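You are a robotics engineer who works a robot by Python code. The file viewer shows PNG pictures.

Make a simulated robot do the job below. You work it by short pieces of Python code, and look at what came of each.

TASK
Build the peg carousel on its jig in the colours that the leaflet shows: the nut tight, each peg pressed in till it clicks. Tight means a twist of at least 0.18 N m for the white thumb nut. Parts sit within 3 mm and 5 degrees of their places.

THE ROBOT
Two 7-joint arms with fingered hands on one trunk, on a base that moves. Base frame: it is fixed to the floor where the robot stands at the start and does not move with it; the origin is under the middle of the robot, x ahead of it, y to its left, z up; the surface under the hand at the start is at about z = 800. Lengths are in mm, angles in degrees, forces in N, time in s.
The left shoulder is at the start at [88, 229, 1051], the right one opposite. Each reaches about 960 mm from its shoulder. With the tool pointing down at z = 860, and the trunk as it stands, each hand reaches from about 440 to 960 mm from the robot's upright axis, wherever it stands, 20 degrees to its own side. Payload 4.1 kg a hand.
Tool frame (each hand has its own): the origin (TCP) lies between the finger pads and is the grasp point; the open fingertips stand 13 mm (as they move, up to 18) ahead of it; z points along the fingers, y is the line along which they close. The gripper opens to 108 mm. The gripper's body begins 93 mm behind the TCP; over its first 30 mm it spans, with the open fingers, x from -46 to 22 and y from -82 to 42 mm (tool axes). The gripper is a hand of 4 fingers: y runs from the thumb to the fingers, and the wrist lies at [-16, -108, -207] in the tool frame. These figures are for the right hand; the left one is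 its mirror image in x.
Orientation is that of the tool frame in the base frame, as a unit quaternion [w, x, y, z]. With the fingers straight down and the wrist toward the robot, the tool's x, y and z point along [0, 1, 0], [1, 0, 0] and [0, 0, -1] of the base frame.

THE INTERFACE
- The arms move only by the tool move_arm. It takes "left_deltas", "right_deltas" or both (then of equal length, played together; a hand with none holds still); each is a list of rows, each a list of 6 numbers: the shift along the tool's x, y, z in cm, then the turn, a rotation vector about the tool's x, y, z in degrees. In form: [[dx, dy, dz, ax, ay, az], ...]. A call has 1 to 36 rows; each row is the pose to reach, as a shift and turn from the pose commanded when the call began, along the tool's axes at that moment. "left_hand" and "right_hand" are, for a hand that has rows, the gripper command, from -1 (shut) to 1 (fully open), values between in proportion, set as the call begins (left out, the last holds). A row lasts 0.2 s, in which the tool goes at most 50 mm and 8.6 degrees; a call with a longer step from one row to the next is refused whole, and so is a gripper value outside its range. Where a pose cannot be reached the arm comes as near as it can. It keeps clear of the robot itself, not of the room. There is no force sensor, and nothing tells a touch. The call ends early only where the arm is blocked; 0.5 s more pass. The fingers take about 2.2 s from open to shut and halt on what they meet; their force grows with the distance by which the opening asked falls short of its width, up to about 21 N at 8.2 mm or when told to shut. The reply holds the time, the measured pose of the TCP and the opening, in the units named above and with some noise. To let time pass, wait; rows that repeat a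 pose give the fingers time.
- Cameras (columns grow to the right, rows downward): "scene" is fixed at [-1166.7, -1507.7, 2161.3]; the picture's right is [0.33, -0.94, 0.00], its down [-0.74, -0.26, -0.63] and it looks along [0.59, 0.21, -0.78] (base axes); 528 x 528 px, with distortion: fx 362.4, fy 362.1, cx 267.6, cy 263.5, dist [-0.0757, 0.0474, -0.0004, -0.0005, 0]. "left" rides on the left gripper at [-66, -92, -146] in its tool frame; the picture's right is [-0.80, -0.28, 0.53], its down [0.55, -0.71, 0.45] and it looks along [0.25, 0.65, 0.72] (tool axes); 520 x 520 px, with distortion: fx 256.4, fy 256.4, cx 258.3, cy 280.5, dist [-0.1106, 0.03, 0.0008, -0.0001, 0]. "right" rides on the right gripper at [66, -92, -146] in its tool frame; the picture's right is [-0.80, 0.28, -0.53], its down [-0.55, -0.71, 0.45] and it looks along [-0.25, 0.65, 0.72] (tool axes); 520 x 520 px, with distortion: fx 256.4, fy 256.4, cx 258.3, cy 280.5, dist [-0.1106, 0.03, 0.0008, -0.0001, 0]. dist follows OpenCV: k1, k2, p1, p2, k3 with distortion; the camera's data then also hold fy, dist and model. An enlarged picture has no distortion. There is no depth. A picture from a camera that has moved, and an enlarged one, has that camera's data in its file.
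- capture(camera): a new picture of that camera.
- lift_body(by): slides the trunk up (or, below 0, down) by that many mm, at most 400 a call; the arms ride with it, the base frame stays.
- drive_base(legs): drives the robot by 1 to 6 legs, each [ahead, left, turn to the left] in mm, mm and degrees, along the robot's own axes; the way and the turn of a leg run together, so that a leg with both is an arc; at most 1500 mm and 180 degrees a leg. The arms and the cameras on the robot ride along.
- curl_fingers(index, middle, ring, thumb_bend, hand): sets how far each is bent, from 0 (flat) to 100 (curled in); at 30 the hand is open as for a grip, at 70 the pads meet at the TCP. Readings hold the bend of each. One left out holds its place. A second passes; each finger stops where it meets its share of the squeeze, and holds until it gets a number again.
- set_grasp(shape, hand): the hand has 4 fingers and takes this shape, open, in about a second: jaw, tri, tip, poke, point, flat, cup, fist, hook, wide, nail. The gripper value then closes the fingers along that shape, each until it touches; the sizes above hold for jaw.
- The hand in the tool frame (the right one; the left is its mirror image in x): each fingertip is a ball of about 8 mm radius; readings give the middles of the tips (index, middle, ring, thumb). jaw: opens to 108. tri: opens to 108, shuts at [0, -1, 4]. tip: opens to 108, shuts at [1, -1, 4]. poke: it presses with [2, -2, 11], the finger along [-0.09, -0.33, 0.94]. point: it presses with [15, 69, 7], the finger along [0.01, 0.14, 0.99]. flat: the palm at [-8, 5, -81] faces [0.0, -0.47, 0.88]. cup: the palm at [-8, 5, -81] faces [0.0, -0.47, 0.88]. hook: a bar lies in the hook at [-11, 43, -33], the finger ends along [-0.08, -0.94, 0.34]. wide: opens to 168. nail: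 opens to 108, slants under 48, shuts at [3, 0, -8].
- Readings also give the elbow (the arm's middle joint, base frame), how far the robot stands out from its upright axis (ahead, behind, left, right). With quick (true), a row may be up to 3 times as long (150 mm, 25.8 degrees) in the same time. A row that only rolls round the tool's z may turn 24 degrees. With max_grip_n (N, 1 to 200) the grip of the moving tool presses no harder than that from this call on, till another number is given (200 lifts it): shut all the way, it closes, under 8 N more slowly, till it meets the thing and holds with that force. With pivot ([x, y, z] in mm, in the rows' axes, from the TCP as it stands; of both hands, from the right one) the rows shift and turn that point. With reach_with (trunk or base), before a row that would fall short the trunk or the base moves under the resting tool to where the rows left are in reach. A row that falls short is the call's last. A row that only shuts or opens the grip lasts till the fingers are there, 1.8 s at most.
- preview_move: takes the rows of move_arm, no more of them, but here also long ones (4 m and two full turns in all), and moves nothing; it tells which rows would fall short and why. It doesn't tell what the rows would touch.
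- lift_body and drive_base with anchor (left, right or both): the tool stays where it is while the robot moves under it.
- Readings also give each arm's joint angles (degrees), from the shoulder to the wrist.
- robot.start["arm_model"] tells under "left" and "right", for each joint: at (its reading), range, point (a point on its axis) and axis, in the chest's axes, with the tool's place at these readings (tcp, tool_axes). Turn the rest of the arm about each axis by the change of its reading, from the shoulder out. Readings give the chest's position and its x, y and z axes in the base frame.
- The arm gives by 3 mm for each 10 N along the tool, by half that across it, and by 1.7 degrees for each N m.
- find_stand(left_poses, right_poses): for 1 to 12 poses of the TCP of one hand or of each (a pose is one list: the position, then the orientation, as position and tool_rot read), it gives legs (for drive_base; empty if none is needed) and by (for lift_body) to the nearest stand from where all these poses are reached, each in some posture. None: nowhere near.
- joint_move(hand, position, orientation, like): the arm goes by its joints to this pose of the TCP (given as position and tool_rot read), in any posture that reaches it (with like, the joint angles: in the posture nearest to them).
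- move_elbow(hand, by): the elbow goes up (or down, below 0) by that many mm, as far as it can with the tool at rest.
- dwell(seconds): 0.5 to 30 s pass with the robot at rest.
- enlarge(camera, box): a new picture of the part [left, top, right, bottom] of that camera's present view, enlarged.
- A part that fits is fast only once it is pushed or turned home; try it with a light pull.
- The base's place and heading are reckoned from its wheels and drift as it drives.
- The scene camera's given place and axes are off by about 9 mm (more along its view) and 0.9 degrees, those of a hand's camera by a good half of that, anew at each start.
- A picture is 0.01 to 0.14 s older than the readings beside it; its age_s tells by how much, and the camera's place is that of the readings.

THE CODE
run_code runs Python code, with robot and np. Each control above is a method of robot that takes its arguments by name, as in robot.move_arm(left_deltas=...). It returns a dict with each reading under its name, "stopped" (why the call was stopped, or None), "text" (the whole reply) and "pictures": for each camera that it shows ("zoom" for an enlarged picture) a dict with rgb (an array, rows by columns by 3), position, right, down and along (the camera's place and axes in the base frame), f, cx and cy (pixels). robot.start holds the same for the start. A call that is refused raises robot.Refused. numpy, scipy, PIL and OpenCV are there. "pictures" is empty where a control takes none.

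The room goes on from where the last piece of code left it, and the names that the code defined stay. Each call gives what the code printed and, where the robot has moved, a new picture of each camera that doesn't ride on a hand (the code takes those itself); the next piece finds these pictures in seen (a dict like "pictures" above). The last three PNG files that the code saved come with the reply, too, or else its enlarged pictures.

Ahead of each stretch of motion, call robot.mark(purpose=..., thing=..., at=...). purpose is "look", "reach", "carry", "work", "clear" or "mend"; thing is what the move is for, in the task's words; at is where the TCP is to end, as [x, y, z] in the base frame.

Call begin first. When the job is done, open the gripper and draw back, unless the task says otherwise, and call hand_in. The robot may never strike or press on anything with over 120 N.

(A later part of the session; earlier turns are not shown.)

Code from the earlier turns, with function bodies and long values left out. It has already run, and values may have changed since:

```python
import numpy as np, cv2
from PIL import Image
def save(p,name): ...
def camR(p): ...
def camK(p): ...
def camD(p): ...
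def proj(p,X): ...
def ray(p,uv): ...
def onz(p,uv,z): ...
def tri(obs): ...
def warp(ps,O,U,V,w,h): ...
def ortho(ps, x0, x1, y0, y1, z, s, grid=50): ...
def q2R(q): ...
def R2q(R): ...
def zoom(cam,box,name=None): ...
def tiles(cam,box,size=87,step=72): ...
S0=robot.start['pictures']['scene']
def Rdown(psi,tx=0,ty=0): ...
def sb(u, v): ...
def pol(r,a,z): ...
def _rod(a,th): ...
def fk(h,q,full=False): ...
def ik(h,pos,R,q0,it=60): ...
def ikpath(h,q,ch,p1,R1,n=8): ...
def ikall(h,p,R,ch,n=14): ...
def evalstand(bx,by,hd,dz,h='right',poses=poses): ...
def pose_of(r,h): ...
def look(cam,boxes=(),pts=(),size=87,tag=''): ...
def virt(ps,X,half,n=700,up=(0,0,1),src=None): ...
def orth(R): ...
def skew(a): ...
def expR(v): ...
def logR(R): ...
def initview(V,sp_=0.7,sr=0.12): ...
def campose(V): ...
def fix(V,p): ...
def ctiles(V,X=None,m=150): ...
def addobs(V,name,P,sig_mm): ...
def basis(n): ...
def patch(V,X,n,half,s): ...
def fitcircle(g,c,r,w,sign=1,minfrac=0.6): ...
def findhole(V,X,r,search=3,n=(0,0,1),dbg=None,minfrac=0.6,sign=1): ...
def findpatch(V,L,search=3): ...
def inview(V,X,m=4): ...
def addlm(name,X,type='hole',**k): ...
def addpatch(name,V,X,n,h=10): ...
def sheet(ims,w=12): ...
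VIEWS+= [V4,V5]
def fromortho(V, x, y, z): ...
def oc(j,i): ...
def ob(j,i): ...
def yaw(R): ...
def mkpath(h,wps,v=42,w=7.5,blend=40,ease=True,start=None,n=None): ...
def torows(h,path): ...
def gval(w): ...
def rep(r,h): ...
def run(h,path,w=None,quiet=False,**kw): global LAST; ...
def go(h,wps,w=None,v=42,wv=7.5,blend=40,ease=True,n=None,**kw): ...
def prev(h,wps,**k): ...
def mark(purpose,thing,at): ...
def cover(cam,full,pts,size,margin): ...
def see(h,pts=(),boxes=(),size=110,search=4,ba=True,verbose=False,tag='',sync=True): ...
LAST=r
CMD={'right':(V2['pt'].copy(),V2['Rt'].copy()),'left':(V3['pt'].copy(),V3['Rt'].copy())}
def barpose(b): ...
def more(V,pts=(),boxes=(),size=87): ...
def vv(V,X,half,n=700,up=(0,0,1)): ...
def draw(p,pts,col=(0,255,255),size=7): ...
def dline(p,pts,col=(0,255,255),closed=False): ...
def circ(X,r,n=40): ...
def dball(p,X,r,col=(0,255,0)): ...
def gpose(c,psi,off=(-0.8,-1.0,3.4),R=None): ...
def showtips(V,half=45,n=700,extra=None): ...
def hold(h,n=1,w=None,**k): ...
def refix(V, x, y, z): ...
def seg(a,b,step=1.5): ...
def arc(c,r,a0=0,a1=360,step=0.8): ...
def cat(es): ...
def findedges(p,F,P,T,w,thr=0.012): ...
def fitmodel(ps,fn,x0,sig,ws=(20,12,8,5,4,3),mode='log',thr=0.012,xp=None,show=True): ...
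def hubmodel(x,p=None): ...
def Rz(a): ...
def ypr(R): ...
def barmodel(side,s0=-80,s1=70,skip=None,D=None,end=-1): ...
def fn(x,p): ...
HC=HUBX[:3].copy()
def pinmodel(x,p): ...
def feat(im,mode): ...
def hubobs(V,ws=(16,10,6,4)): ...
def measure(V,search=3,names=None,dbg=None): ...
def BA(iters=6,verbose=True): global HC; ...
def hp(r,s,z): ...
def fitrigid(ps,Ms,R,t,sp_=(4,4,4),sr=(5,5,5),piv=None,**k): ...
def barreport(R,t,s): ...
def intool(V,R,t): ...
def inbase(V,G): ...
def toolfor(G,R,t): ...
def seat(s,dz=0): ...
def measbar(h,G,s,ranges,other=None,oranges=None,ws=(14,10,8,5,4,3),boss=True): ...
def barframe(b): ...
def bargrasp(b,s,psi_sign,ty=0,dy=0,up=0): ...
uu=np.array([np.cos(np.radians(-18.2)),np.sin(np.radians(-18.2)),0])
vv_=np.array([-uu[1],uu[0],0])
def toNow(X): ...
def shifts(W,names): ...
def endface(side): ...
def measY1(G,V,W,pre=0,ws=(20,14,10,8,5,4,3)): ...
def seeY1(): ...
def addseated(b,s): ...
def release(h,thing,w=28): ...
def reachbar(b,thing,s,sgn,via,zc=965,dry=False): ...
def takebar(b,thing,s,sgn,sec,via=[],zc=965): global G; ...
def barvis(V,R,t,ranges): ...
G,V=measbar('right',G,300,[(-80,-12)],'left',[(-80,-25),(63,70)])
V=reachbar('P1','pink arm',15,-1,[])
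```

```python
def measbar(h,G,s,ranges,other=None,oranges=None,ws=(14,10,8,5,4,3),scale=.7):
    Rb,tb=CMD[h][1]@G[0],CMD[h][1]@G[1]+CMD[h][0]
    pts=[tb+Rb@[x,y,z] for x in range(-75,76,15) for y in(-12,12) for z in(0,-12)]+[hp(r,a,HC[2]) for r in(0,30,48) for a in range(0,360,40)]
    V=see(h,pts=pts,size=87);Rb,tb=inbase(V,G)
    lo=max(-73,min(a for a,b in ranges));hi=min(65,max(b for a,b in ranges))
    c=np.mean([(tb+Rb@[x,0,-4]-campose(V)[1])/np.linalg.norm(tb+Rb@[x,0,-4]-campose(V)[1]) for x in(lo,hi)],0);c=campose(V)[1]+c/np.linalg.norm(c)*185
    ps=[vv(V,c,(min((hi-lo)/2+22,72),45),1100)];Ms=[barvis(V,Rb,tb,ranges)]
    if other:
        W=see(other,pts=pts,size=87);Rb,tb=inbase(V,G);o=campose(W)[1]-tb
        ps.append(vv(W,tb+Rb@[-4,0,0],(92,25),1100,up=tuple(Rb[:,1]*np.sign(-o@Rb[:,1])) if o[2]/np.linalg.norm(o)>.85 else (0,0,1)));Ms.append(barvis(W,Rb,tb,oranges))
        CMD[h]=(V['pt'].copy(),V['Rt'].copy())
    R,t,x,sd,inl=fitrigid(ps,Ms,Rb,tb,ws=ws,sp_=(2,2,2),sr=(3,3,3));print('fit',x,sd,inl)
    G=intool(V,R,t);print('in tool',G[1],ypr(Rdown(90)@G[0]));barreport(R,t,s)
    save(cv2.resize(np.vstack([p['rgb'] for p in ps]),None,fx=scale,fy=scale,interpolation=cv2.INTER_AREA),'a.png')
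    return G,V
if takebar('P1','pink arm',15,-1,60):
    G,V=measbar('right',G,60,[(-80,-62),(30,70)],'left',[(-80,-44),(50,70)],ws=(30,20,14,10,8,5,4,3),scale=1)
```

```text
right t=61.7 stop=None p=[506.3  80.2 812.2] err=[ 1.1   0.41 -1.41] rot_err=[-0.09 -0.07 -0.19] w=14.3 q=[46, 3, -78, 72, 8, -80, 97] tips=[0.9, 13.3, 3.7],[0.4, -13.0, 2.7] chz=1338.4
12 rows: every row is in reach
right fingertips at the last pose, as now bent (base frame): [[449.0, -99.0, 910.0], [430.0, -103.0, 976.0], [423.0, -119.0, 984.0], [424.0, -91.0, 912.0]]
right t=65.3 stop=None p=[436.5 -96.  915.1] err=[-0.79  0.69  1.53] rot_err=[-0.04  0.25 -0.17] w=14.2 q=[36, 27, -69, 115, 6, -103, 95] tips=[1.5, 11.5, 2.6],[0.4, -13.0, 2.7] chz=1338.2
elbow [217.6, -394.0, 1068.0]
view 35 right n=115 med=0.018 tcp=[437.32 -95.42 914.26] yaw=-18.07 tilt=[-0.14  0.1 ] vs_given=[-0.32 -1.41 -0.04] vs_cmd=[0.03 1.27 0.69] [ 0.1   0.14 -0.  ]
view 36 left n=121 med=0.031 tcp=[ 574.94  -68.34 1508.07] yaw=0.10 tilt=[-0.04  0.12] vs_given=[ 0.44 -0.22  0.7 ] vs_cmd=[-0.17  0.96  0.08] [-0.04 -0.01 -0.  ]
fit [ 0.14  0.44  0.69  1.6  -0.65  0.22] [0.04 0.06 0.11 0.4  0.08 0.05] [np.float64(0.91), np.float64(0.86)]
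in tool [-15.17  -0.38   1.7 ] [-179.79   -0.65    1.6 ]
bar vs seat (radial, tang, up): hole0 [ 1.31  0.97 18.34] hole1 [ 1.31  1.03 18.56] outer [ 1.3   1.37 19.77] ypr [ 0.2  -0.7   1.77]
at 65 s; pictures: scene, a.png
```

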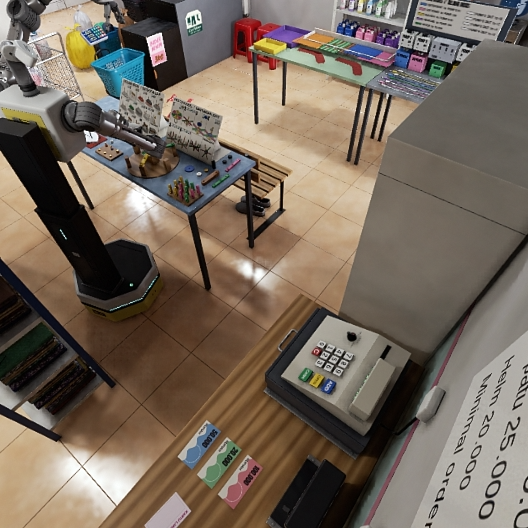

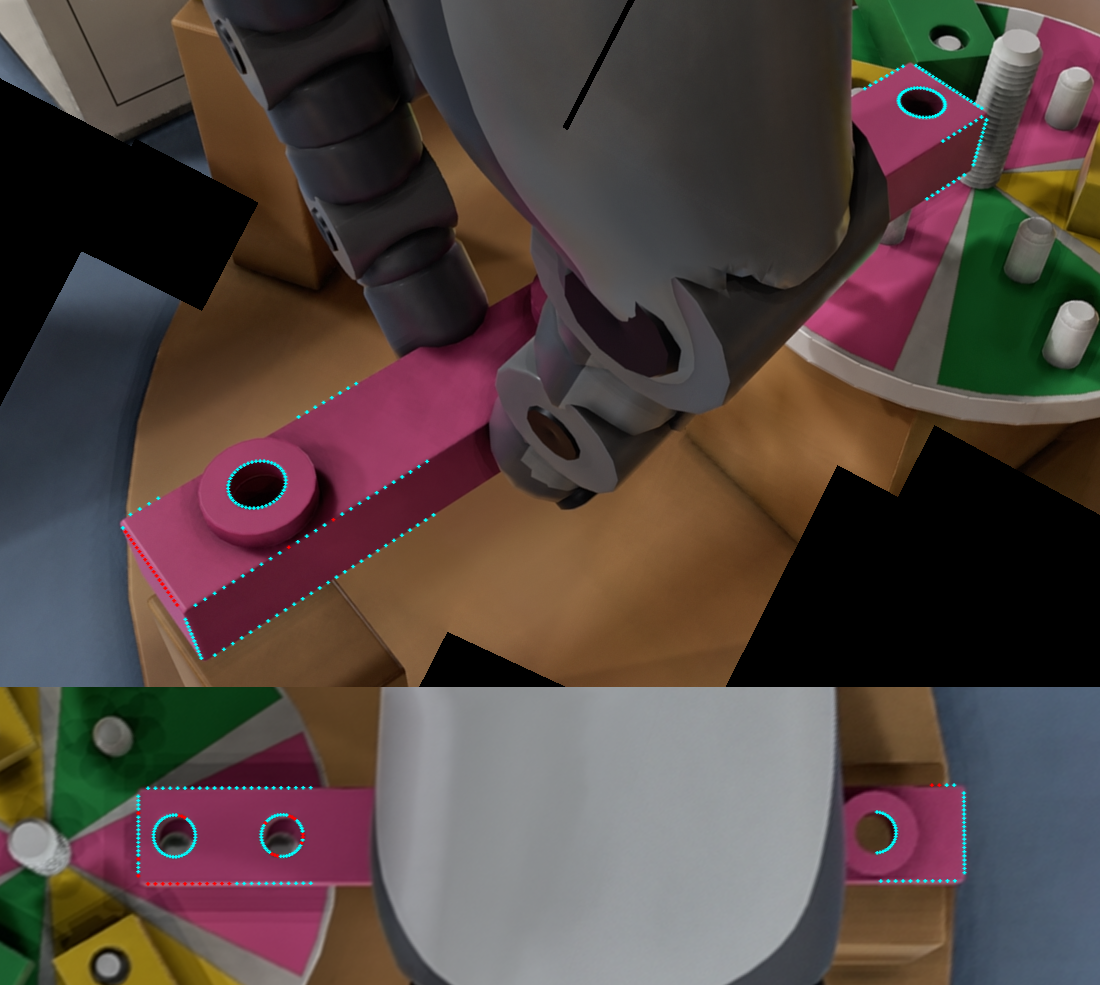

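```python
def barerr(G,V,s):
    R,t=inbase(V,G);Rg,tg=seat(s);return np.array([Rg.T@(t+R@np.array(q)-tg-Rg@np.array(q)) for q in([-67,0,-12.],[-49,0,-12.],[50,0,-12.])])
def insertbar(sec,rg,org):
    global G,V
    go('right',[toolfor(G,*seat(sec,14))],n=2,ease=False)
    G,V=measbar('right',G,sec,rg,'left',org);e=barerr(G,V,sec)
    if np.linalg.norm(e[:2,:2],axis=1).max()>1.1:print('not lined up');return False
    z=min(e[0,2],e[1,2]);run('right',[toolfor(G,*seat(sec,z_)) for z_ in (min(z-1,12),8,4,0.5,-0.7)])
    G,V=measbar('right',G,sec,rg,'left',org,scale=.6);return np.abs(barerr(G,V,sec)[:,2]).max()<1
print(insertbar(60,[(-80,-62),(30,70)],[(-80,-44),(50,70)]))
```

```text
right t=66.2 stop=None p=[437.6 -97.6 908.9] err=[-0.18 -0.83 -0.01] rot_err=[-0.35 -0.17 -0.21] w=14.2 q=[36, 27, -70, 114, 3, -103, 96] tips=[1.5, 11.5, 2.6],[0.4, -13.0, 2.7] chz=1338.2
view 37 right n=114 med=0.029 tcp=[437.22 -97.27 909.71] yaw=-18.35 tilt=[ 1.52 -1.27] vs_given=[ 1.14  0.45 -0.51] vs_cmd=[-0.56 -0.5   0.8 ] [-0.15 -0.2  -0.08]
view 38 left n=121 med=0.029 tcp=[ 574.87  -68.32 1507.97] yaw=0.11 tilt=[-0.03  0.11] vs_given=[ 0.46 -0.11  0.59] vs_cmd=[-0.07  0.02 -0.1 ] [-0. -0.  0.]
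fit [ 0.09 -0.13 -0.1   0.09  0.06 -0.04] [0.04 0.05 0.1  0.39 0.07 0.05] [np.float64(0.96), np.float64(0.95)]
in tool [-15.07  -0.26   1.81] [-179.83   -0.59    1.69]
bar vs seat (radial, tang, up): hole0 [-0.58  0.23 14.91] hole1 [-0.58  0.19 14.87] outer [-0.58 -0.02 14.61] ypr [-0.12  0.15 -0.15]
right t=67.7 stop=None p=[438.  -96.8 894.4] err=[ 0.52 -0.02  0.1 ] rot_err=[-0.36  0.1  -0.25] w=14.2 q=[36, 27, -72, 112, 3, -101, 97] tips=[1.5, 11.5, 2.6],[0.4, -13.0, 2.7] chz=1338.3
view 39 right n=116 med=0.030 tcp=[437.63 -96.41 894.67] yaw=-18.35 tilt=[ 1.49 -1.26] vs_given=[-0.99  0.99 -0.71] vs_cmd=[0.15 0.37 0.37] [-0.17 -0.06 -0.12]
view 40 left n=121 med=0.022 tcp=[ 574.7   -68.38 1508.03] yaw=0.13 tilt=[-0.04  0.12] vs_given=[ 0.38 -0.26  0.55] vs_cmd=[-0.17 -0.06  0.06] [0.01 0.   0.02]
fit [-0.02  0.21  0.17  0.16 -0.23  0.05] [0.04 0.06 0.1  0.4  0.08 0.05] [np.float64(0.92), np.float64(0.86)]
in tool [-15.1   -0.46   1.64] [-179.79   -0.82    1.85]
bar vs seat (radial, tang, up): hole0 [ 0.53  0.36 -0.27] hole1 [ 0.53  0.33 -0.24] outer [ 0.53  0.21 -0.08] ypr [-0.07 -0.09  0.05]
True
at 68 s; pictures: scene, a.png
```

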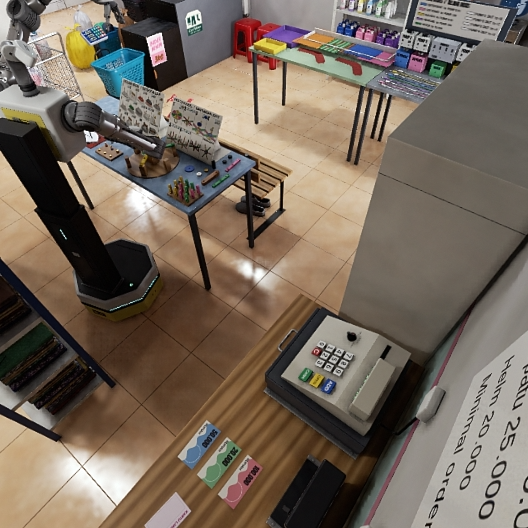

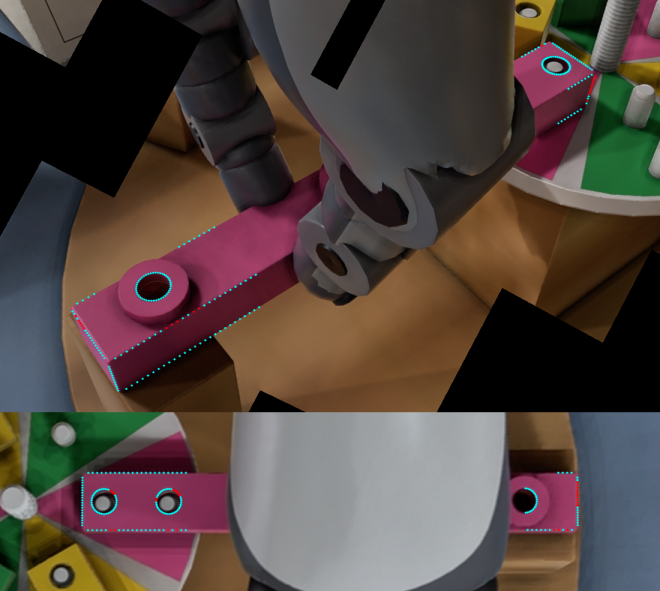

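```python
TY=0
_bg=bargrasp
def bargrasp(b,s,sgn,**k): return _bg(b,s,sgn,ty=TY,**k)
def bargrasp(b,s,psi_sign,dy=0,up=0):
    R,t=barframe(b);A=ypr(R)[0];Rt=Rdown(A+90*psi_sign,0,TY)
    c=t+R@[s,0,-12+10.0+up];return c-Rt@np.array([-0.3,-0.6-dy,3.7]),Rt
def leafdist(X):
    X=np.array(X);u=X@uu;v=X@vv_;h=X[2]-799.3;return round((634.6+.577*h-u)*.866),round(v)
TY=22;P=bargrasp('P2',-2,1)
for n,q in [('wrist',[-16,-108,-207]),('cam',[66,-92,-146]),('flange',[-16,-80,-170])]:print(n,P[0]+P[1]@q,leafdist(P[0]+P[1]@q))
release('right','pink arm');addseated('P1',60)
V=reachbar('P2','second pink arm',-2,1,[([400,-400,975],Rdown(-55,0,10)),([470,-640,965],Rdown(-95,0,22))],dry=True)
```

```text
wrist [ 456.09 -566.41  999.65] (121, -396)
cam [ 548.77 -604.39  973.8 ] (22, -403)
flange [ 463.24 -596.82  965.34] (90, -422)
right t=69.2 stop=None p=[438.  -97.  893.9] err=[ 0.36 -0.59 -0.76] rot_err=[-0.18  0.16 -0.13] w=26.4 q=[36, 27, -72, 112, 3, -101, 97] tips=[0.1, 21.9, 5.3],[-0.6, -22.3, 3.1] chz=1338.3
22 rows: every row is in reach
right fingertips at the last pose, as now bent (base frame): [[516.0, -714.0, 813.0], [493.0, -682.0, 865.0], [475.0, -675.0, 864.0], [525.0, -671.0, 815.0]]
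at 69 s; pictures: scene
```

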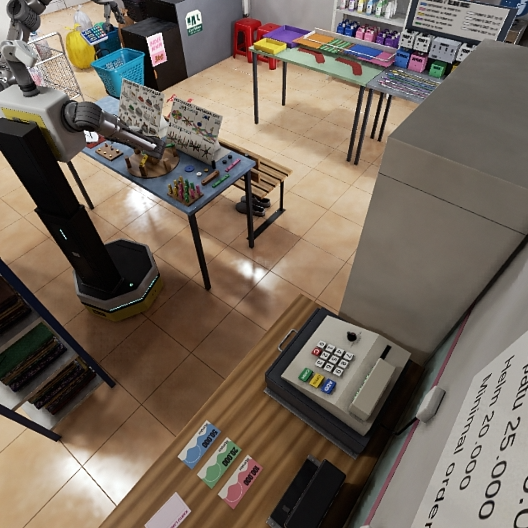

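```python
TY=28;P=bargrasp('P2',3,1)
for n,q in [('wrist',[-16,-108,-207]),('cam',[66,-92,-146])]:print(n,P[0]+P[1]@q,leafdist(P[0]+P[1]@q))
V=reachbar('P2','second pink arm',3,1,[([410,-400,975],Rdown(-55,0,14)),([480,-640,965],Rdown(-95,0,28))])
save(np.hstack([showtips(V,70,520)['rgb'],V['full']['rgb']]),'a.png')
u,v=proj(S0,V['pt']+[0,0,100]);zs=zoom('scene',[u-44,v-44,u+44,v+44]);p=virt([zs],V['pt']+[-40,40,100],(220,220),800);draw(p,[campose(V)[1]]);save(p,'b.png')
```

```text
wrist [ 432.43 -560.9   988.84] (137, -398)
cam [ 527.21 -599.38  973.47] (41, -405)
21 rows: every row is in reach
right fingertips at the last pose, as now bent (base frame): [[512.0, -713.0, 813.0], [483.0, -680.0, 862.0], [465.0, -673.0, 859.0], [520.0, -670.0, 814.0]]
right t=74.1 stop=None p=[ 513.7 -691.2  818.8] err=[-2.67  0.11 -1.78] rot_err=[ 0.15  0.13 -0.25] w=26.1 q=[16, 46, -28, 67, 4, -67, 138] tips=[0.5, 21.0, 6.2],[-0.6, -22.3, 3.1] chz=1337.8
elbow [101.3, -522.5, 1082.1]
view 41 right n=4 med=0.010 tcp=[ 513.63 -691.88  818.67] yaw=-103.32 tilt=[26.07 -5.98] vs_given=[ 0.11 -0.77 -0.17] vs_cmd=[-2.74 -0.57 -1.9 ] [ 0.24  0.11 -0.22]
at 74 s; pictures: scene, a.png, b.png
```

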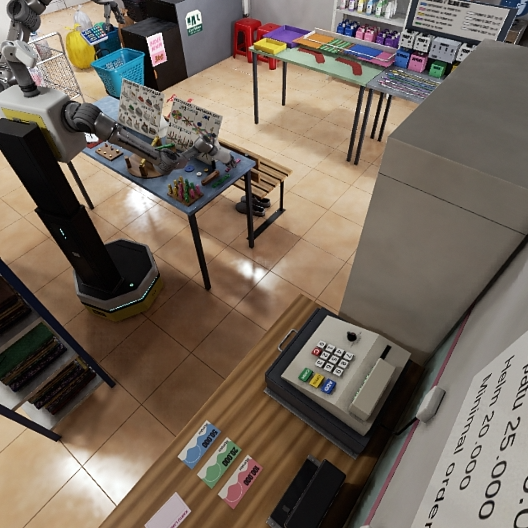

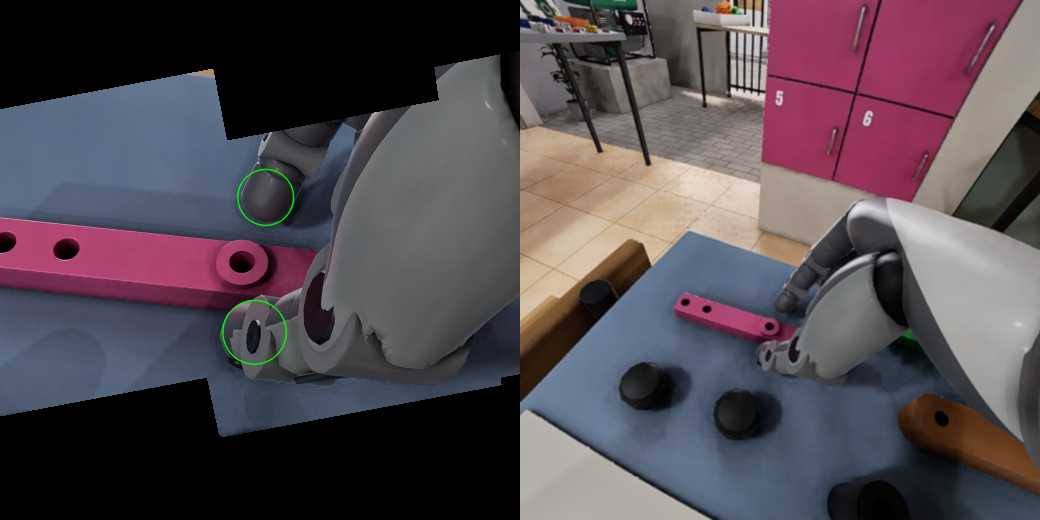

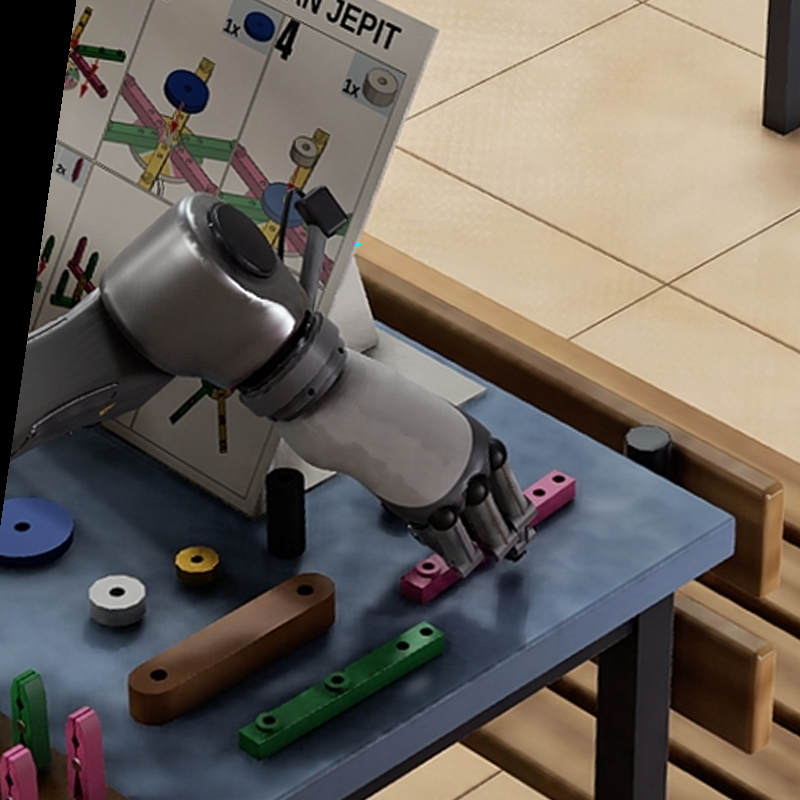

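```python
if takebar('P2','second pink arm',3,1,240,via=[([450,-600,970],Rdown(-85,0,28))]):
    G,V=measbar('right',G,240,[(-80,-9)],'left',[(-80,-30)],ws=(30,20,14,10,8,5,4,3),scale=.8)
```

```text
right t=76.6 stop=None p=[ 517.4 -691.8  813.9] err=[ 1.1  -0.77  0.37] rot_err=[-0.25  0.07  0.4 ] w=9.9 q=[17, 45, -28, 66, 3, -66, 138] tips=[0.5, 11.7, 4.1],[0.1, -13.6, 2.8] chz=1337.8
19 rows: every row is in reach
right fingertips at the last pose, as now bent (base frame): [[388.0, -287.0, 908.0], [362.0, -320.0, 961.0], [352.0, -338.0, 960.0], [363.0, -280.0, 909.0]]
right t=80.9 stop=None p=[ 374.7 -285.4  911.6] err=[-0.71  1.07 -1.7 ] rot_err=[0.12 0.19 0.08] w=11.1 q=[-1, 59, -43, 129, 1, -51, 98] tips=[3.9, 13.5, 5.0],[-0.4, -12.3, 3.6] chz=1338.9
elbow [-13.0, -584.6, 1120.9]
view 42 right n=129 med=0.019 tcp=[ 375.   -286.09  911.86] yaw=-17.77 tilt=[ 8.16 25.81] vs_given=[ 0.08 -0.78  0.81] vs_cmd=[-0.41  0.38 -1.44] [0.22 0.05 0.29]
view 43 left n=123 med=0.053 tcp=[ 574.95  -69.57 1508.02] yaw=0.09 tilt=[-0.07  0.16] vs_given=[-0.32  0.53  0.24] vs_cmd=[ 0.25 -1.2  -0.01] [ 0.04  0.03 -0.04]
fit [-1.96  1.02 -3.65  1.99 -0.87 -2.29] [0.08 0.11 0.22 0.92 0.65 0.36] [np.float64(0.19), np.float64(0.39)]
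in tool [ 3.4  -1.08  7.33] [ -2.64 -28.81   3.24]
bar vs seat (radial, tang, up): hole0 [-2.    1.13 12.7 ] hole1 [-2.02  0.5  12.91] outer [-2.08 -2.99 14.02] ypr [-2.02 -0.65  1.88]
at 81 s; pictures: scene, a.png
```

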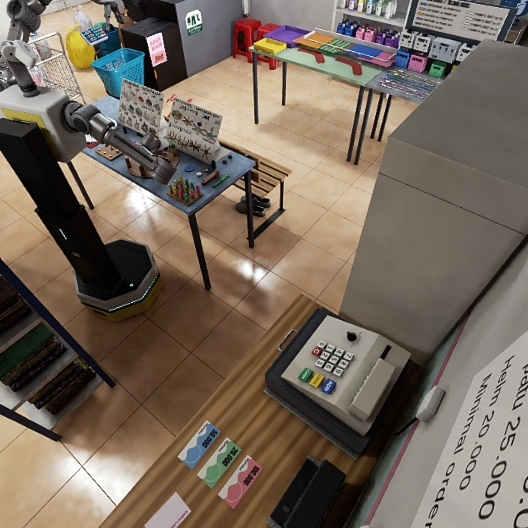

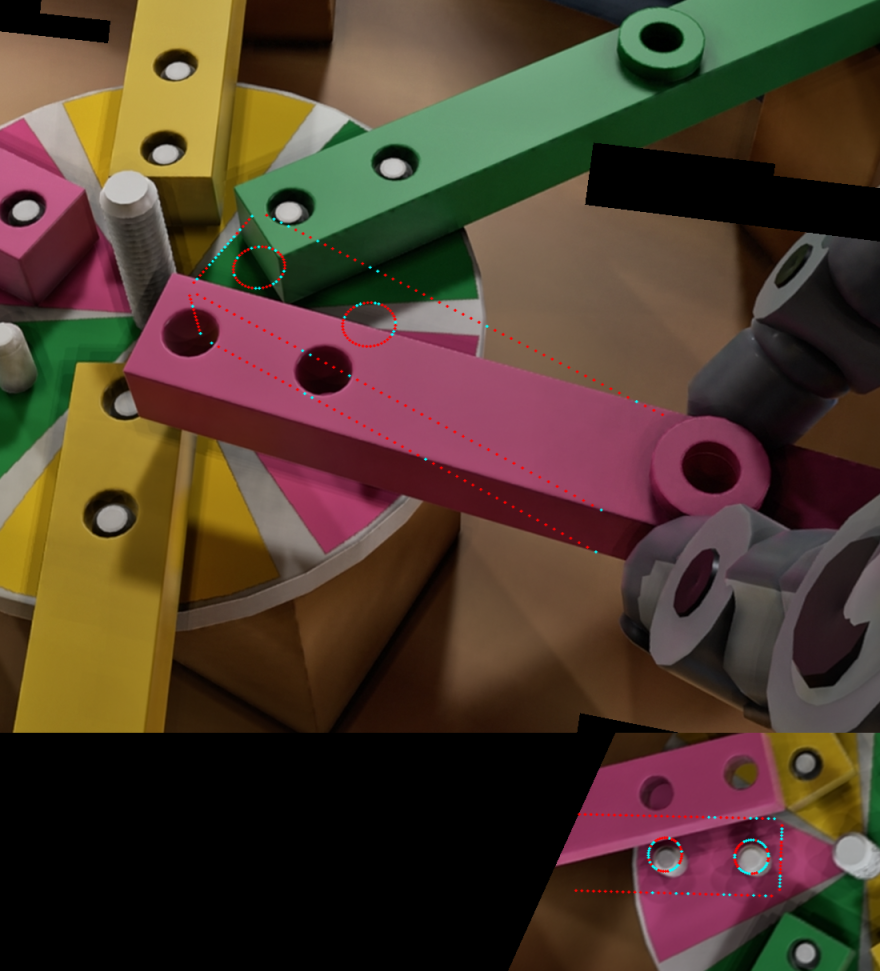

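```python
def refit(V,W,Rb,tb,ranges,oranges,piv,yaws=(0,),pits=(0,),scale=.8):
    best=None
    ps=[vv(V,tb+Rb@[-35,0,-4],(66,45),1100)]
    o=campose(W)[1]-tb;ps.append(vv(W,tb+Rb@[-40,0,0],(55,30),900,up=tuple(Rb[:,1]*np.sign(-o@Rb[:,1]))))
    for y in yaws:
        for pt in pits:
            R0_=Rb@expR(np.radians([0,pt,y]));t0_=tb+Rb@piv-R0_@piv
            Ms=[cat([barvis(V,R0_,t0_,ranges),arc([0,0,3],3.4,step=.5)]),barvis(W,R0_,t0_,oranges)]
            R,t,x,sd,inl=fitrigid(ps,Ms,R0_,t0_,ws=(25,18,12,8,5,4,3),sp_=(3,3,3),sr=(4,4,4),piv=piv)
            if best is None or sum(inl)>best[0]:best=(sum(inl),R,t,inl,[p['rgb'].copy() for p in ps])
    im=best[4][0];b=cv2.resize(best[4][1],None,fx=.55,fy=.55);im[-b.shape[0]:,:b.shape[1]]=b
    save(cv2.resize(im,None,fx=scale,fy=scale,interpolation=cv2.INTER_AREA),'a.png');print(best[3]);return best[1],best[2]
W=VIEWS[-1];Rb,tb=seat(240,17);more(W,pts=[tb+Rb@[x,y,0] for x in(-70,-40) for y in(-20,0)])
R,t=refit(V,W,Rb,tb,[(-80,-9)],[(-80,-32)],np.array([3,0,-2.]),yaws=(9,12,15),pits=(-3,0,3,6))
G=intool(V,R,t);print(G[1],ypr(Rdown(90)@G[0]));barreport(R,t,240)
for tp in LAST['right_fingertips'][::3]:print(G[0].T@(np.array(tp)-G[1]))
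```

```text
[np.float64(0.85), np.float64(0.56)]
[ 5.38 -0.82  3.78] [ 13.77 -26.05  -3.93]
bar vs seat (radial, tang, up): hole0 [ -1.03 -15.58  19.23] hole1 [ -1.47 -11.64  18.77] outer [-3.91 10.02 16.24] ypr [12.64  1.46  2.42]
[ 3.82 13.75 -2.28]
[  2.67 -12.42  -1.95]
at 81 s; pictures: a.png
```

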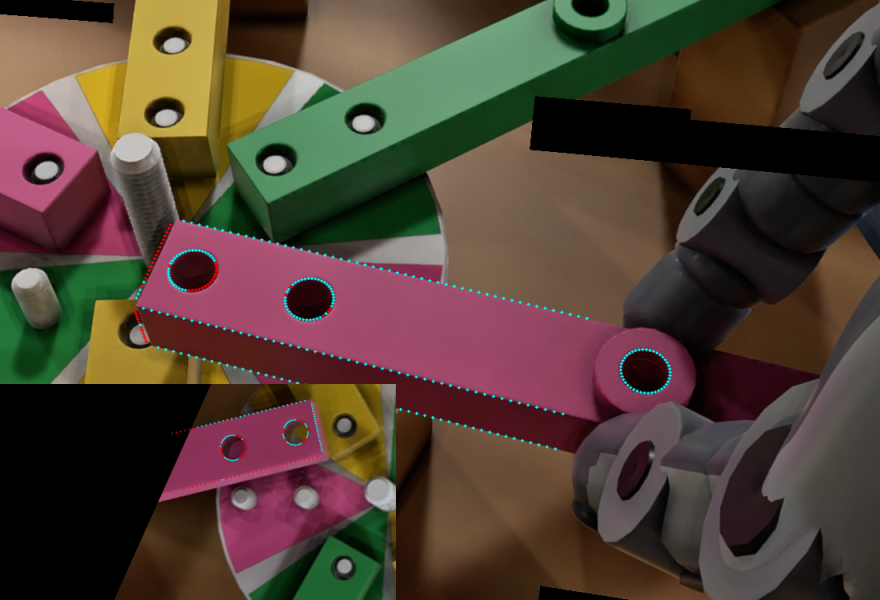

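```python
CMD['right']=(V['pt'].copy(),V['Rt'].copy())
go('right',[toolfor(G,*seat(240,17))],n=4)
G,V=measbar('right',G,240,[(-80,-9),(-3.6,3.6)],'left',[(-80,-36)],ws=(30,20,14,10,8,5,4,3),scale=.7)
```

```text
right t=82.2 stop=None p=[ 375.  -288.6  912. ] err=[ 0.75 -0.39  0.45] rot_err=[-0.44  0.14 -0.07] w=12.6 q=[-2, 52, -42, 131, -2, -67, 104] tips=[0.5, 12.9, 4.1],[0.5, -14.0, 3.4] chz=1338.9
view 44 right n=129 med=0.025 tcp=[ 374.34 -289.46  911.78] yaw=-30.41 tilt=[11.23 22.47] vs_given=[-0.77  0.86 -0.14] vs_cmd=[ 0.1  -1.25  0.23] [-0.41 -0.09  0.02]
view 45 left n=123 med=0.051 tcp=[ 575.45  -69.44 1507.74] yaw=0.09 tilt=[-0.09  0.15] vs_given=[-0.26  0.75  0.29] vs_cmd=[ 0.5   0.13 -0.28] [-0.01  0.02  0.  ]
fit [ 1.32  1.82 -0.65  6.14  1.46 -0.96] [0.07 0.15 0.3  0.65 0.78 0.37] [np.float64(0.25), np.float64(0.26)]
in tool [3.68 0.47 4.63] [ 12.69 -24.61   2.68]
bar vs seat (radial, tang, up): hole0 [ 2.27  3.74 17.1 ] hole1 [ 2.27  3.47 16.74] outer [ 2.23  1.98 14.76] ypr [-0.86  1.15  6.35]
at 82 s; pictures: scene, a.png
```

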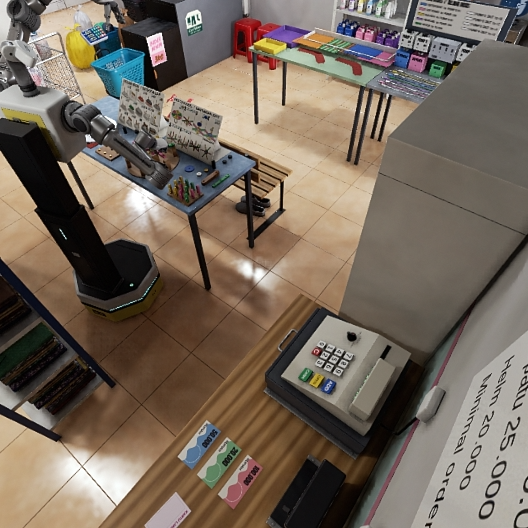

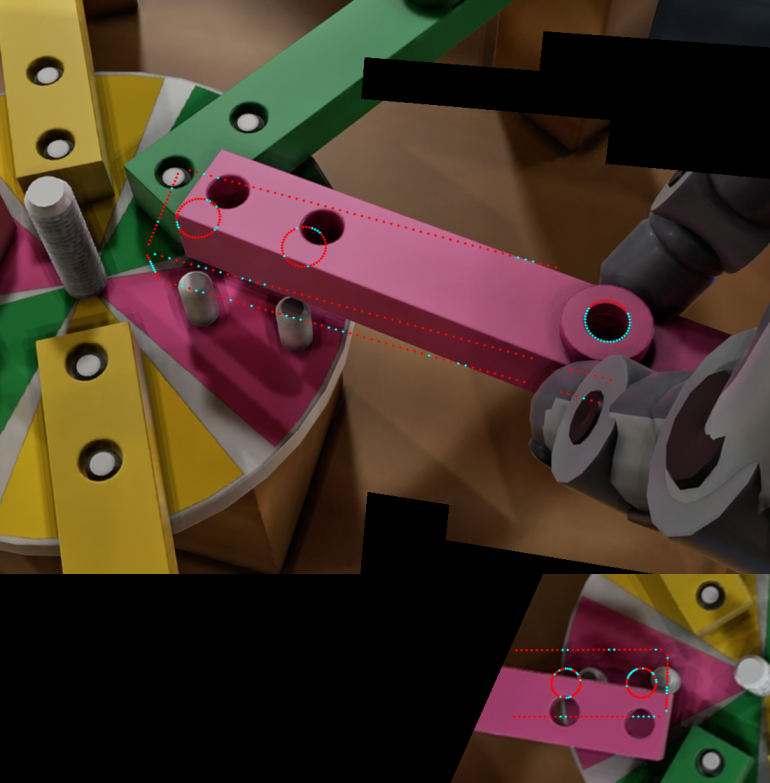

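```python
W=VIEWS[-1];Rb,tb=seat(240,17);more(W,pts=[tb+Rb@[x,y,0] for x in(-70,-40) for y in(20,0)])
R,t=refit(V,W,Rb,tb+Rb@[3,0,0],[(-80,-9)],[(-80,-36)],np.array([3,0,-2.]),yaws=(-5,-8,-11),pits=(-3,0,3,6))
G=intool(V,R,t);print(G[1],ypr(Rdown(90)@G[0]));barreport(R,t,240)
for tp in LAST['right_fingertips'][::3]:print(G[0].T@(np.array(tp)-G[1]))
print(LAST['right_bend'])
```

```text
[np.float64(0.97), np.float64(0.78)]
[ 3.59 -0.64  3.86] [  2.73 -29.85  -3.49]
bar vs seat (radial, tang, up): hole0 [ 4.43 10.69 11.93] hole1 [ 4.12  7.61 13.14] outer [ 2.44 -9.28 19.79] ypr [-9.85 -3.85 -4.18]
[ 3.12 13.48 -1.25]
[  2.35 -13.42  -1.64]
[66.0, 100.0, 100.0, 65.0]
at 82 s; pictures: a.png
```

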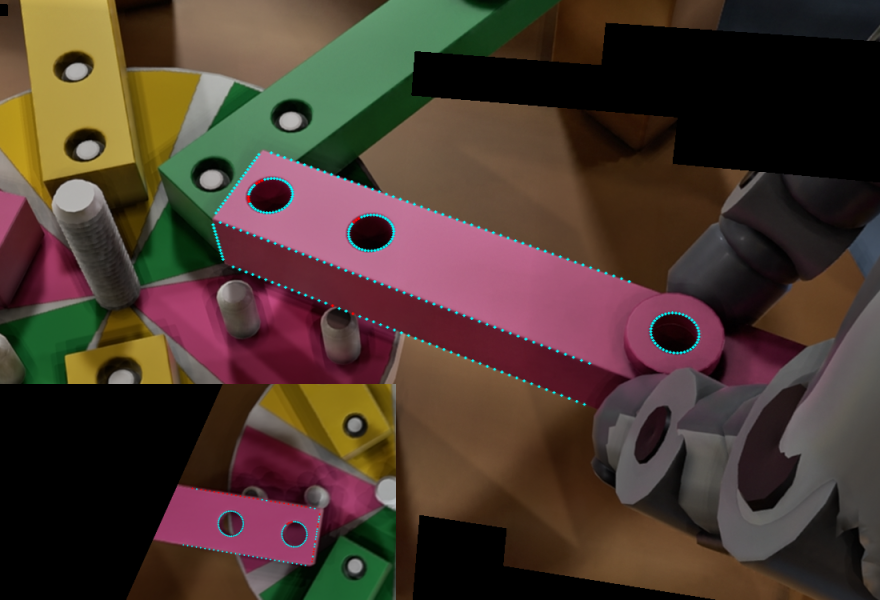

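```python
CMD['right']=(V['pt'].copy(),V['Rt'].copy())
mark("mend","second pink arm",toolfor(G,*seat(240,16))[0])
go('right',[toolfor(G,*seat(240,16))],n=4)
G,V=measbar('right',G,240,[(-80,-9),(-3.6,3.6)],'left',[(-80,-36)],ws=(30,20,14,10,8,5,4,3),scale=.7)
```

```text
right t=83.4 stop=None p=[ 374.6 -286.1  911.2] err=[-1.    1.09  0.1 ] rot_err=[-0.16  0.14 -0.17] w=10.5 q=[-4, 56, -42, 128, -4, -50, 100] tips=[1.3, 13.1, 5.2],[0.9, -12.7, 3.6] chz=1338.3
view 46 right n=129 med=0.024 tcp=[ 375.54 -286.95  911.3 ] yaw=-20.55 tilt=[11.74 26.07] vs_given=[ 0.57 -1.54 -0.66] vs_cmd=[-0.06  0.24  0.2 ] [-0.08  0.04 -0.12]
view 47 left n=123 med=0.046 tcp=[ 575.24  -69.13 1507.88] yaw=0.09 tilt=[-0.09  0.14] vs_given=[-0.29  0.61  0.24] vs_cmd=[-0.21  0.31  0.14] [-0.02 -0.01 -0.01]
fit [ 0.05  1.36 -0.67 -0.52 -0.59 -0.84] [0.04 0.06 0.11 0.33 0.24 0.16] [np.float64(0.93), np.float64(0.99)]
in tool [3.44 0.12 4.09] [  1.81 -30.49  -3.55]
bar vs seat (radial, tang, up): hole0 [ 0.09  1.66 14.99] hole1 [ 0.09  1.36 15.21] outer [ 0.07 -0.29 16.4 ] ypr [-0.96 -0.69 -0.53]
at 83 s; pictures: scene, a.png
```

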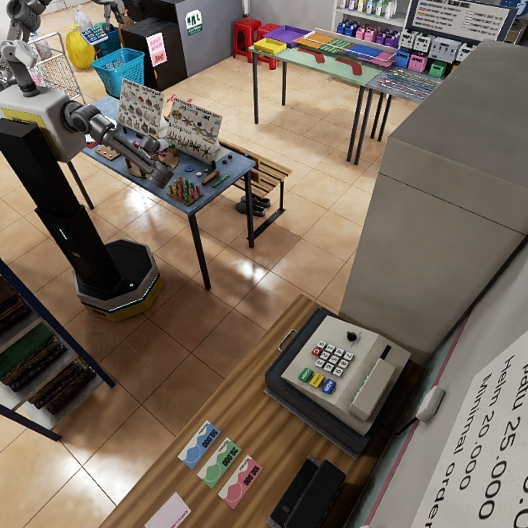

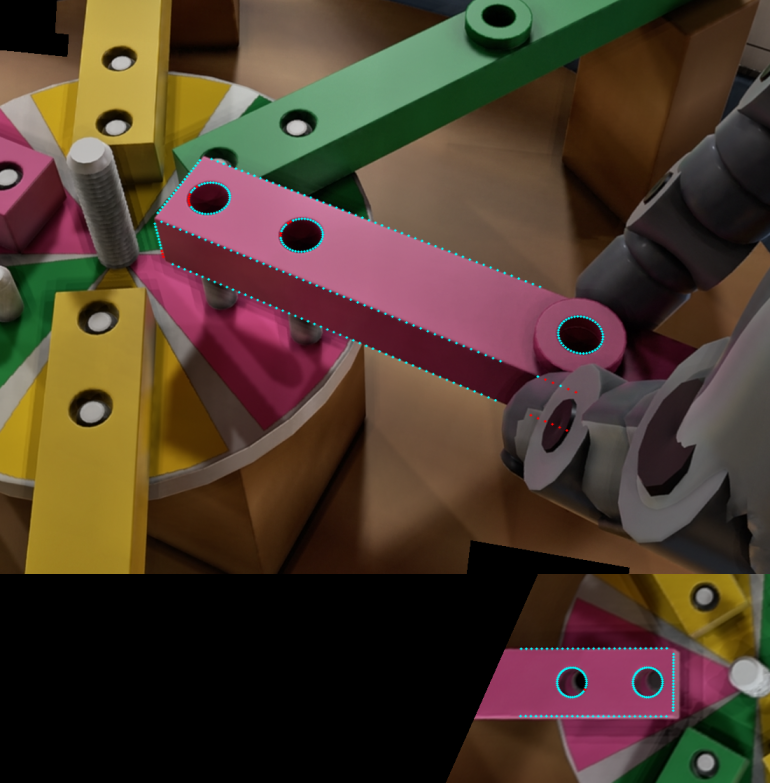

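```python
mark("carry","second pink arm",toolfor(G,*seat(240))[0])
run('right',[toolfor(G,*seat(240,z_)) for z_ in (14,12.3,10,6,2,-0.7)])
G,V=measbar('right',G,240,[(-80,-9),(-3.6,3.6)],'left',[(-80,-36)],ws=(30,20,14,10,8,5,4,3),scale=.6)
```

```text
right t=85.1 stop=None p=[ 375.8 -286.9  893.8] err=[ 0.85 -0.05 -0.94] rot_err=[0.43 0.04 0.04] w=11.3 q=[-5, 55, -41, 125, -6, -46, 100] tips=[0.6, 12.8, 4.4],[0.8, -14.6, 2.3] chz=1338.3
view 48 right n=128 med=0.040 tcp=[ 376.09 -286.48  894.64] yaw=-19.60 tilt=[11.93 27.07] vs_given=[ 1.03 -0.01  0.44] vs_cmd=[ 1.14  0.37 -0.09] [ 0.44 -0.03  0.04]
view 49 left n=123 med=0.090 tcp=[ 575.24  -69.63 1507.71] yaw=0.14 tilt=[-0.09  0.17] vs_given=[-0.    0.61 -0.04] vs_cmd=[ 0.   -0.5  -0.17] [0.03 0.   0.05]
fit [ 0.05 -0.73 -0.03 -0.15 -0.45  0.36] [0.04 0.06 0.1  0.33 0.23 0.16] [np.float64(0.91), np.float64(0.77)]
in tool [ 3.56 -0.33  3.81] [  2.26 -30.92  -3.93]
bar vs seat (radial, tang, up): hole0 [-0.65  0.02 -0.47] hole1 [-0.65  0.14 -0.46] outer [-0.65  0.84 -0.41] ypr [ 0.4  -0.03 -0.25]
at 85 s; pictures: scene, a.png
```

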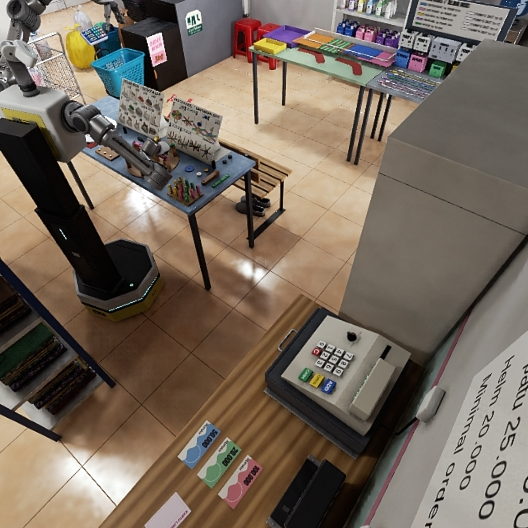

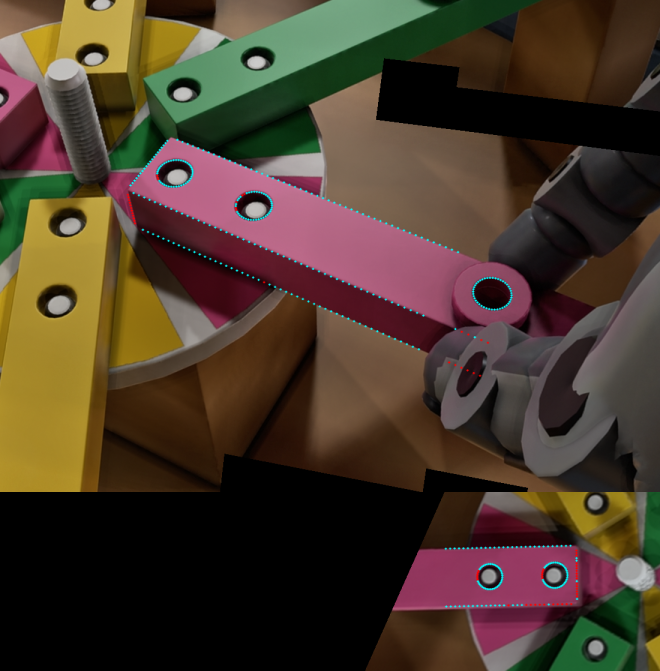

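```python
release('right','second pink arm');addseated('P2',240)
TY=0
V=reachbar('G2','second green arm',15,-1,[])
save(np.hstack([showtips(V,70,520)['rgb'],V['full']['rgb']]),'a.png')
```

```text
right t=86.8 stop=None p=[ 375.5 -286.9  893.5] err=[-0.59 -0.42 -1.15] rot_err=[-0.08  0.18 -0.05] w=27.9 q=[-5, 55, -41, 125, -6, -46, 100] tips=[0.5, 22.2, 5.0],[-1.7, -22.7, 2.6] chz=1338.3
19 rows: every row is in reach
right fingertips at the last pose, as now bent (base frame): [[348.0, -656.0, 817.0], [349.0, -684.0, 875.0], [365.0, -693.0, 882.0], [335.0, -699.0, 819.0]]
right t=91.7 stop=None p=[ 343.  -675.7  822. ] err=[-0.44  1.98  1.03] rot_err=[-0.08  0.24  0.14] w=27.8 q=[26, 72, -78, 40, -18, 68, 46] tips=[0.5, 22.2, 5.0],[-1.7, -22.7, 2.6] chz=1334.6
elbow [91.9, -616.2, 1217.8]
view 50 right n=22 med=0.024 tcp=[ 341.78 -676.41  822.  ] yaw=71.50 tilt=[-0.4  -0.03] vs_given=[ 0.52  0.63 -0.05] vs_cmd=[-1.66  1.27  1.03] [-0.03  0.4   0.18]
at 92 s; pictures: scene, a.png
```

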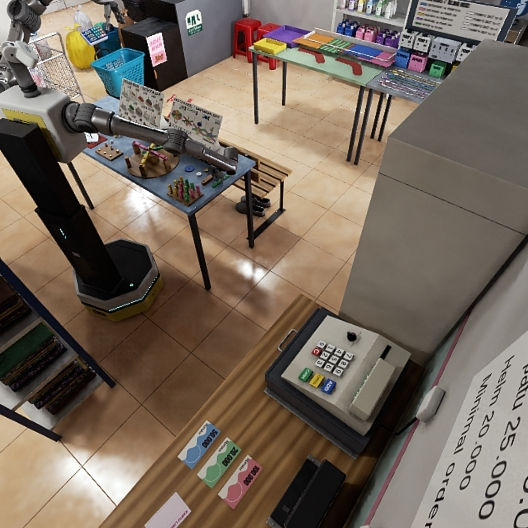

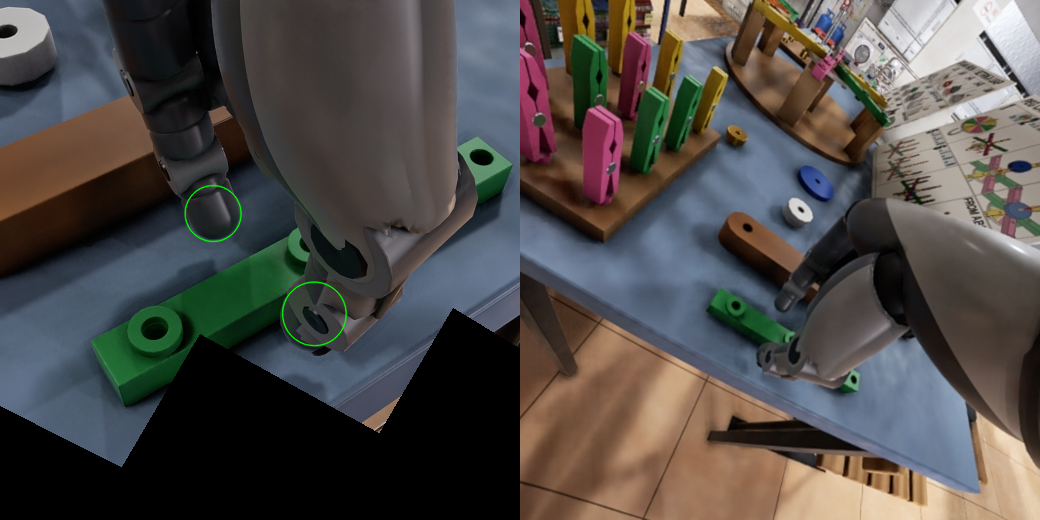

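```python
V50=V;more(V50,boxes=[[0,0,215,245],[250,150,330,240]])
if takebar('G2','second green arm',15,-1,120,via=[([350,-560,970],Rdown(65))]):
    G,V=measbar('right',G,120,[(-80,-62),(30,70)],'left',[(-80,-44)],ws=(30,20,14,10,8,5,4,3),scale=.7)
```

```text
right t=93.9 stop=None p=[ 344.4 -678.7  813.5] err=[ 1.07 -0.93 -0.5 ] rot_err=[-0.51 -0.26 -0.43] w=17.2 q=[26, 71, -77, 39, -18, 68, 46] tips=[4.4, 12.9, 3.3],[0.5, -12.7, 1.5] chz=1334.6
21 rows: every row is in reach
right fingertips at the last pose, as now bent (base frame): [[343.0, -106.0, 908.0], [340.0, -128.0, 972.0], [350.0, -142.0, 980.0], [327.0, -127.0, 909.0]]
right t=99.9 stop=None p=[ 336.3 -119.2  911.3] err=[ 1.97 -0.96 -2.65] rot_err=[-0.19 -0.42 -0.35] w=16.0 q=[0, 12, -11, 124, -152, 86, 160] tips=[0.6, 12.5, 3.2],[0.5, -12.7, 1.5] chz=1338.3
elbow [1.0, -344.3, 965.1]
view 51 right n=109 med=0.020 tcp=[ 335.81 -118.48  911.89] yaw=41.68 tilt=[ 0.28 -0.07] vs_given=[ 0.1  -1.05  0.42] vs_cmd=[ 1.48 -0.24 -2.05] [-0.07 -0.28 -0.26]
view 52 left n=123 med=0.085 tcp=[ 574.86  -69.24 1507.97] yaw=0.12 tilt=[-0.07  0.15] vs_given=[0.03 0.57 0.  ] vs_cmd=[-0.39  0.4   0.25] [-0.02 -0.02 -0.02]
fit [ 0.9  -1.04 -0.85  2.46 -2.16  0.75] [0.04 0.11 0.18 0.42 0.14 0.1 ] [np.float64(0.93), np.float64(0.97)]
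in tool [-14.43   1.14   3.33] [-179.3    -2.18    2.45]
bar vs seat (radial, tang, up): hole0 [ 0.11 -2.05 12.74] hole1 [ 0.1  -1.91 13.35] outer [ 0.04 -1.14 16.7 ] ypr [ 0.45 -1.94  2.29]
at 100 s; pictures: scene, a.png
```

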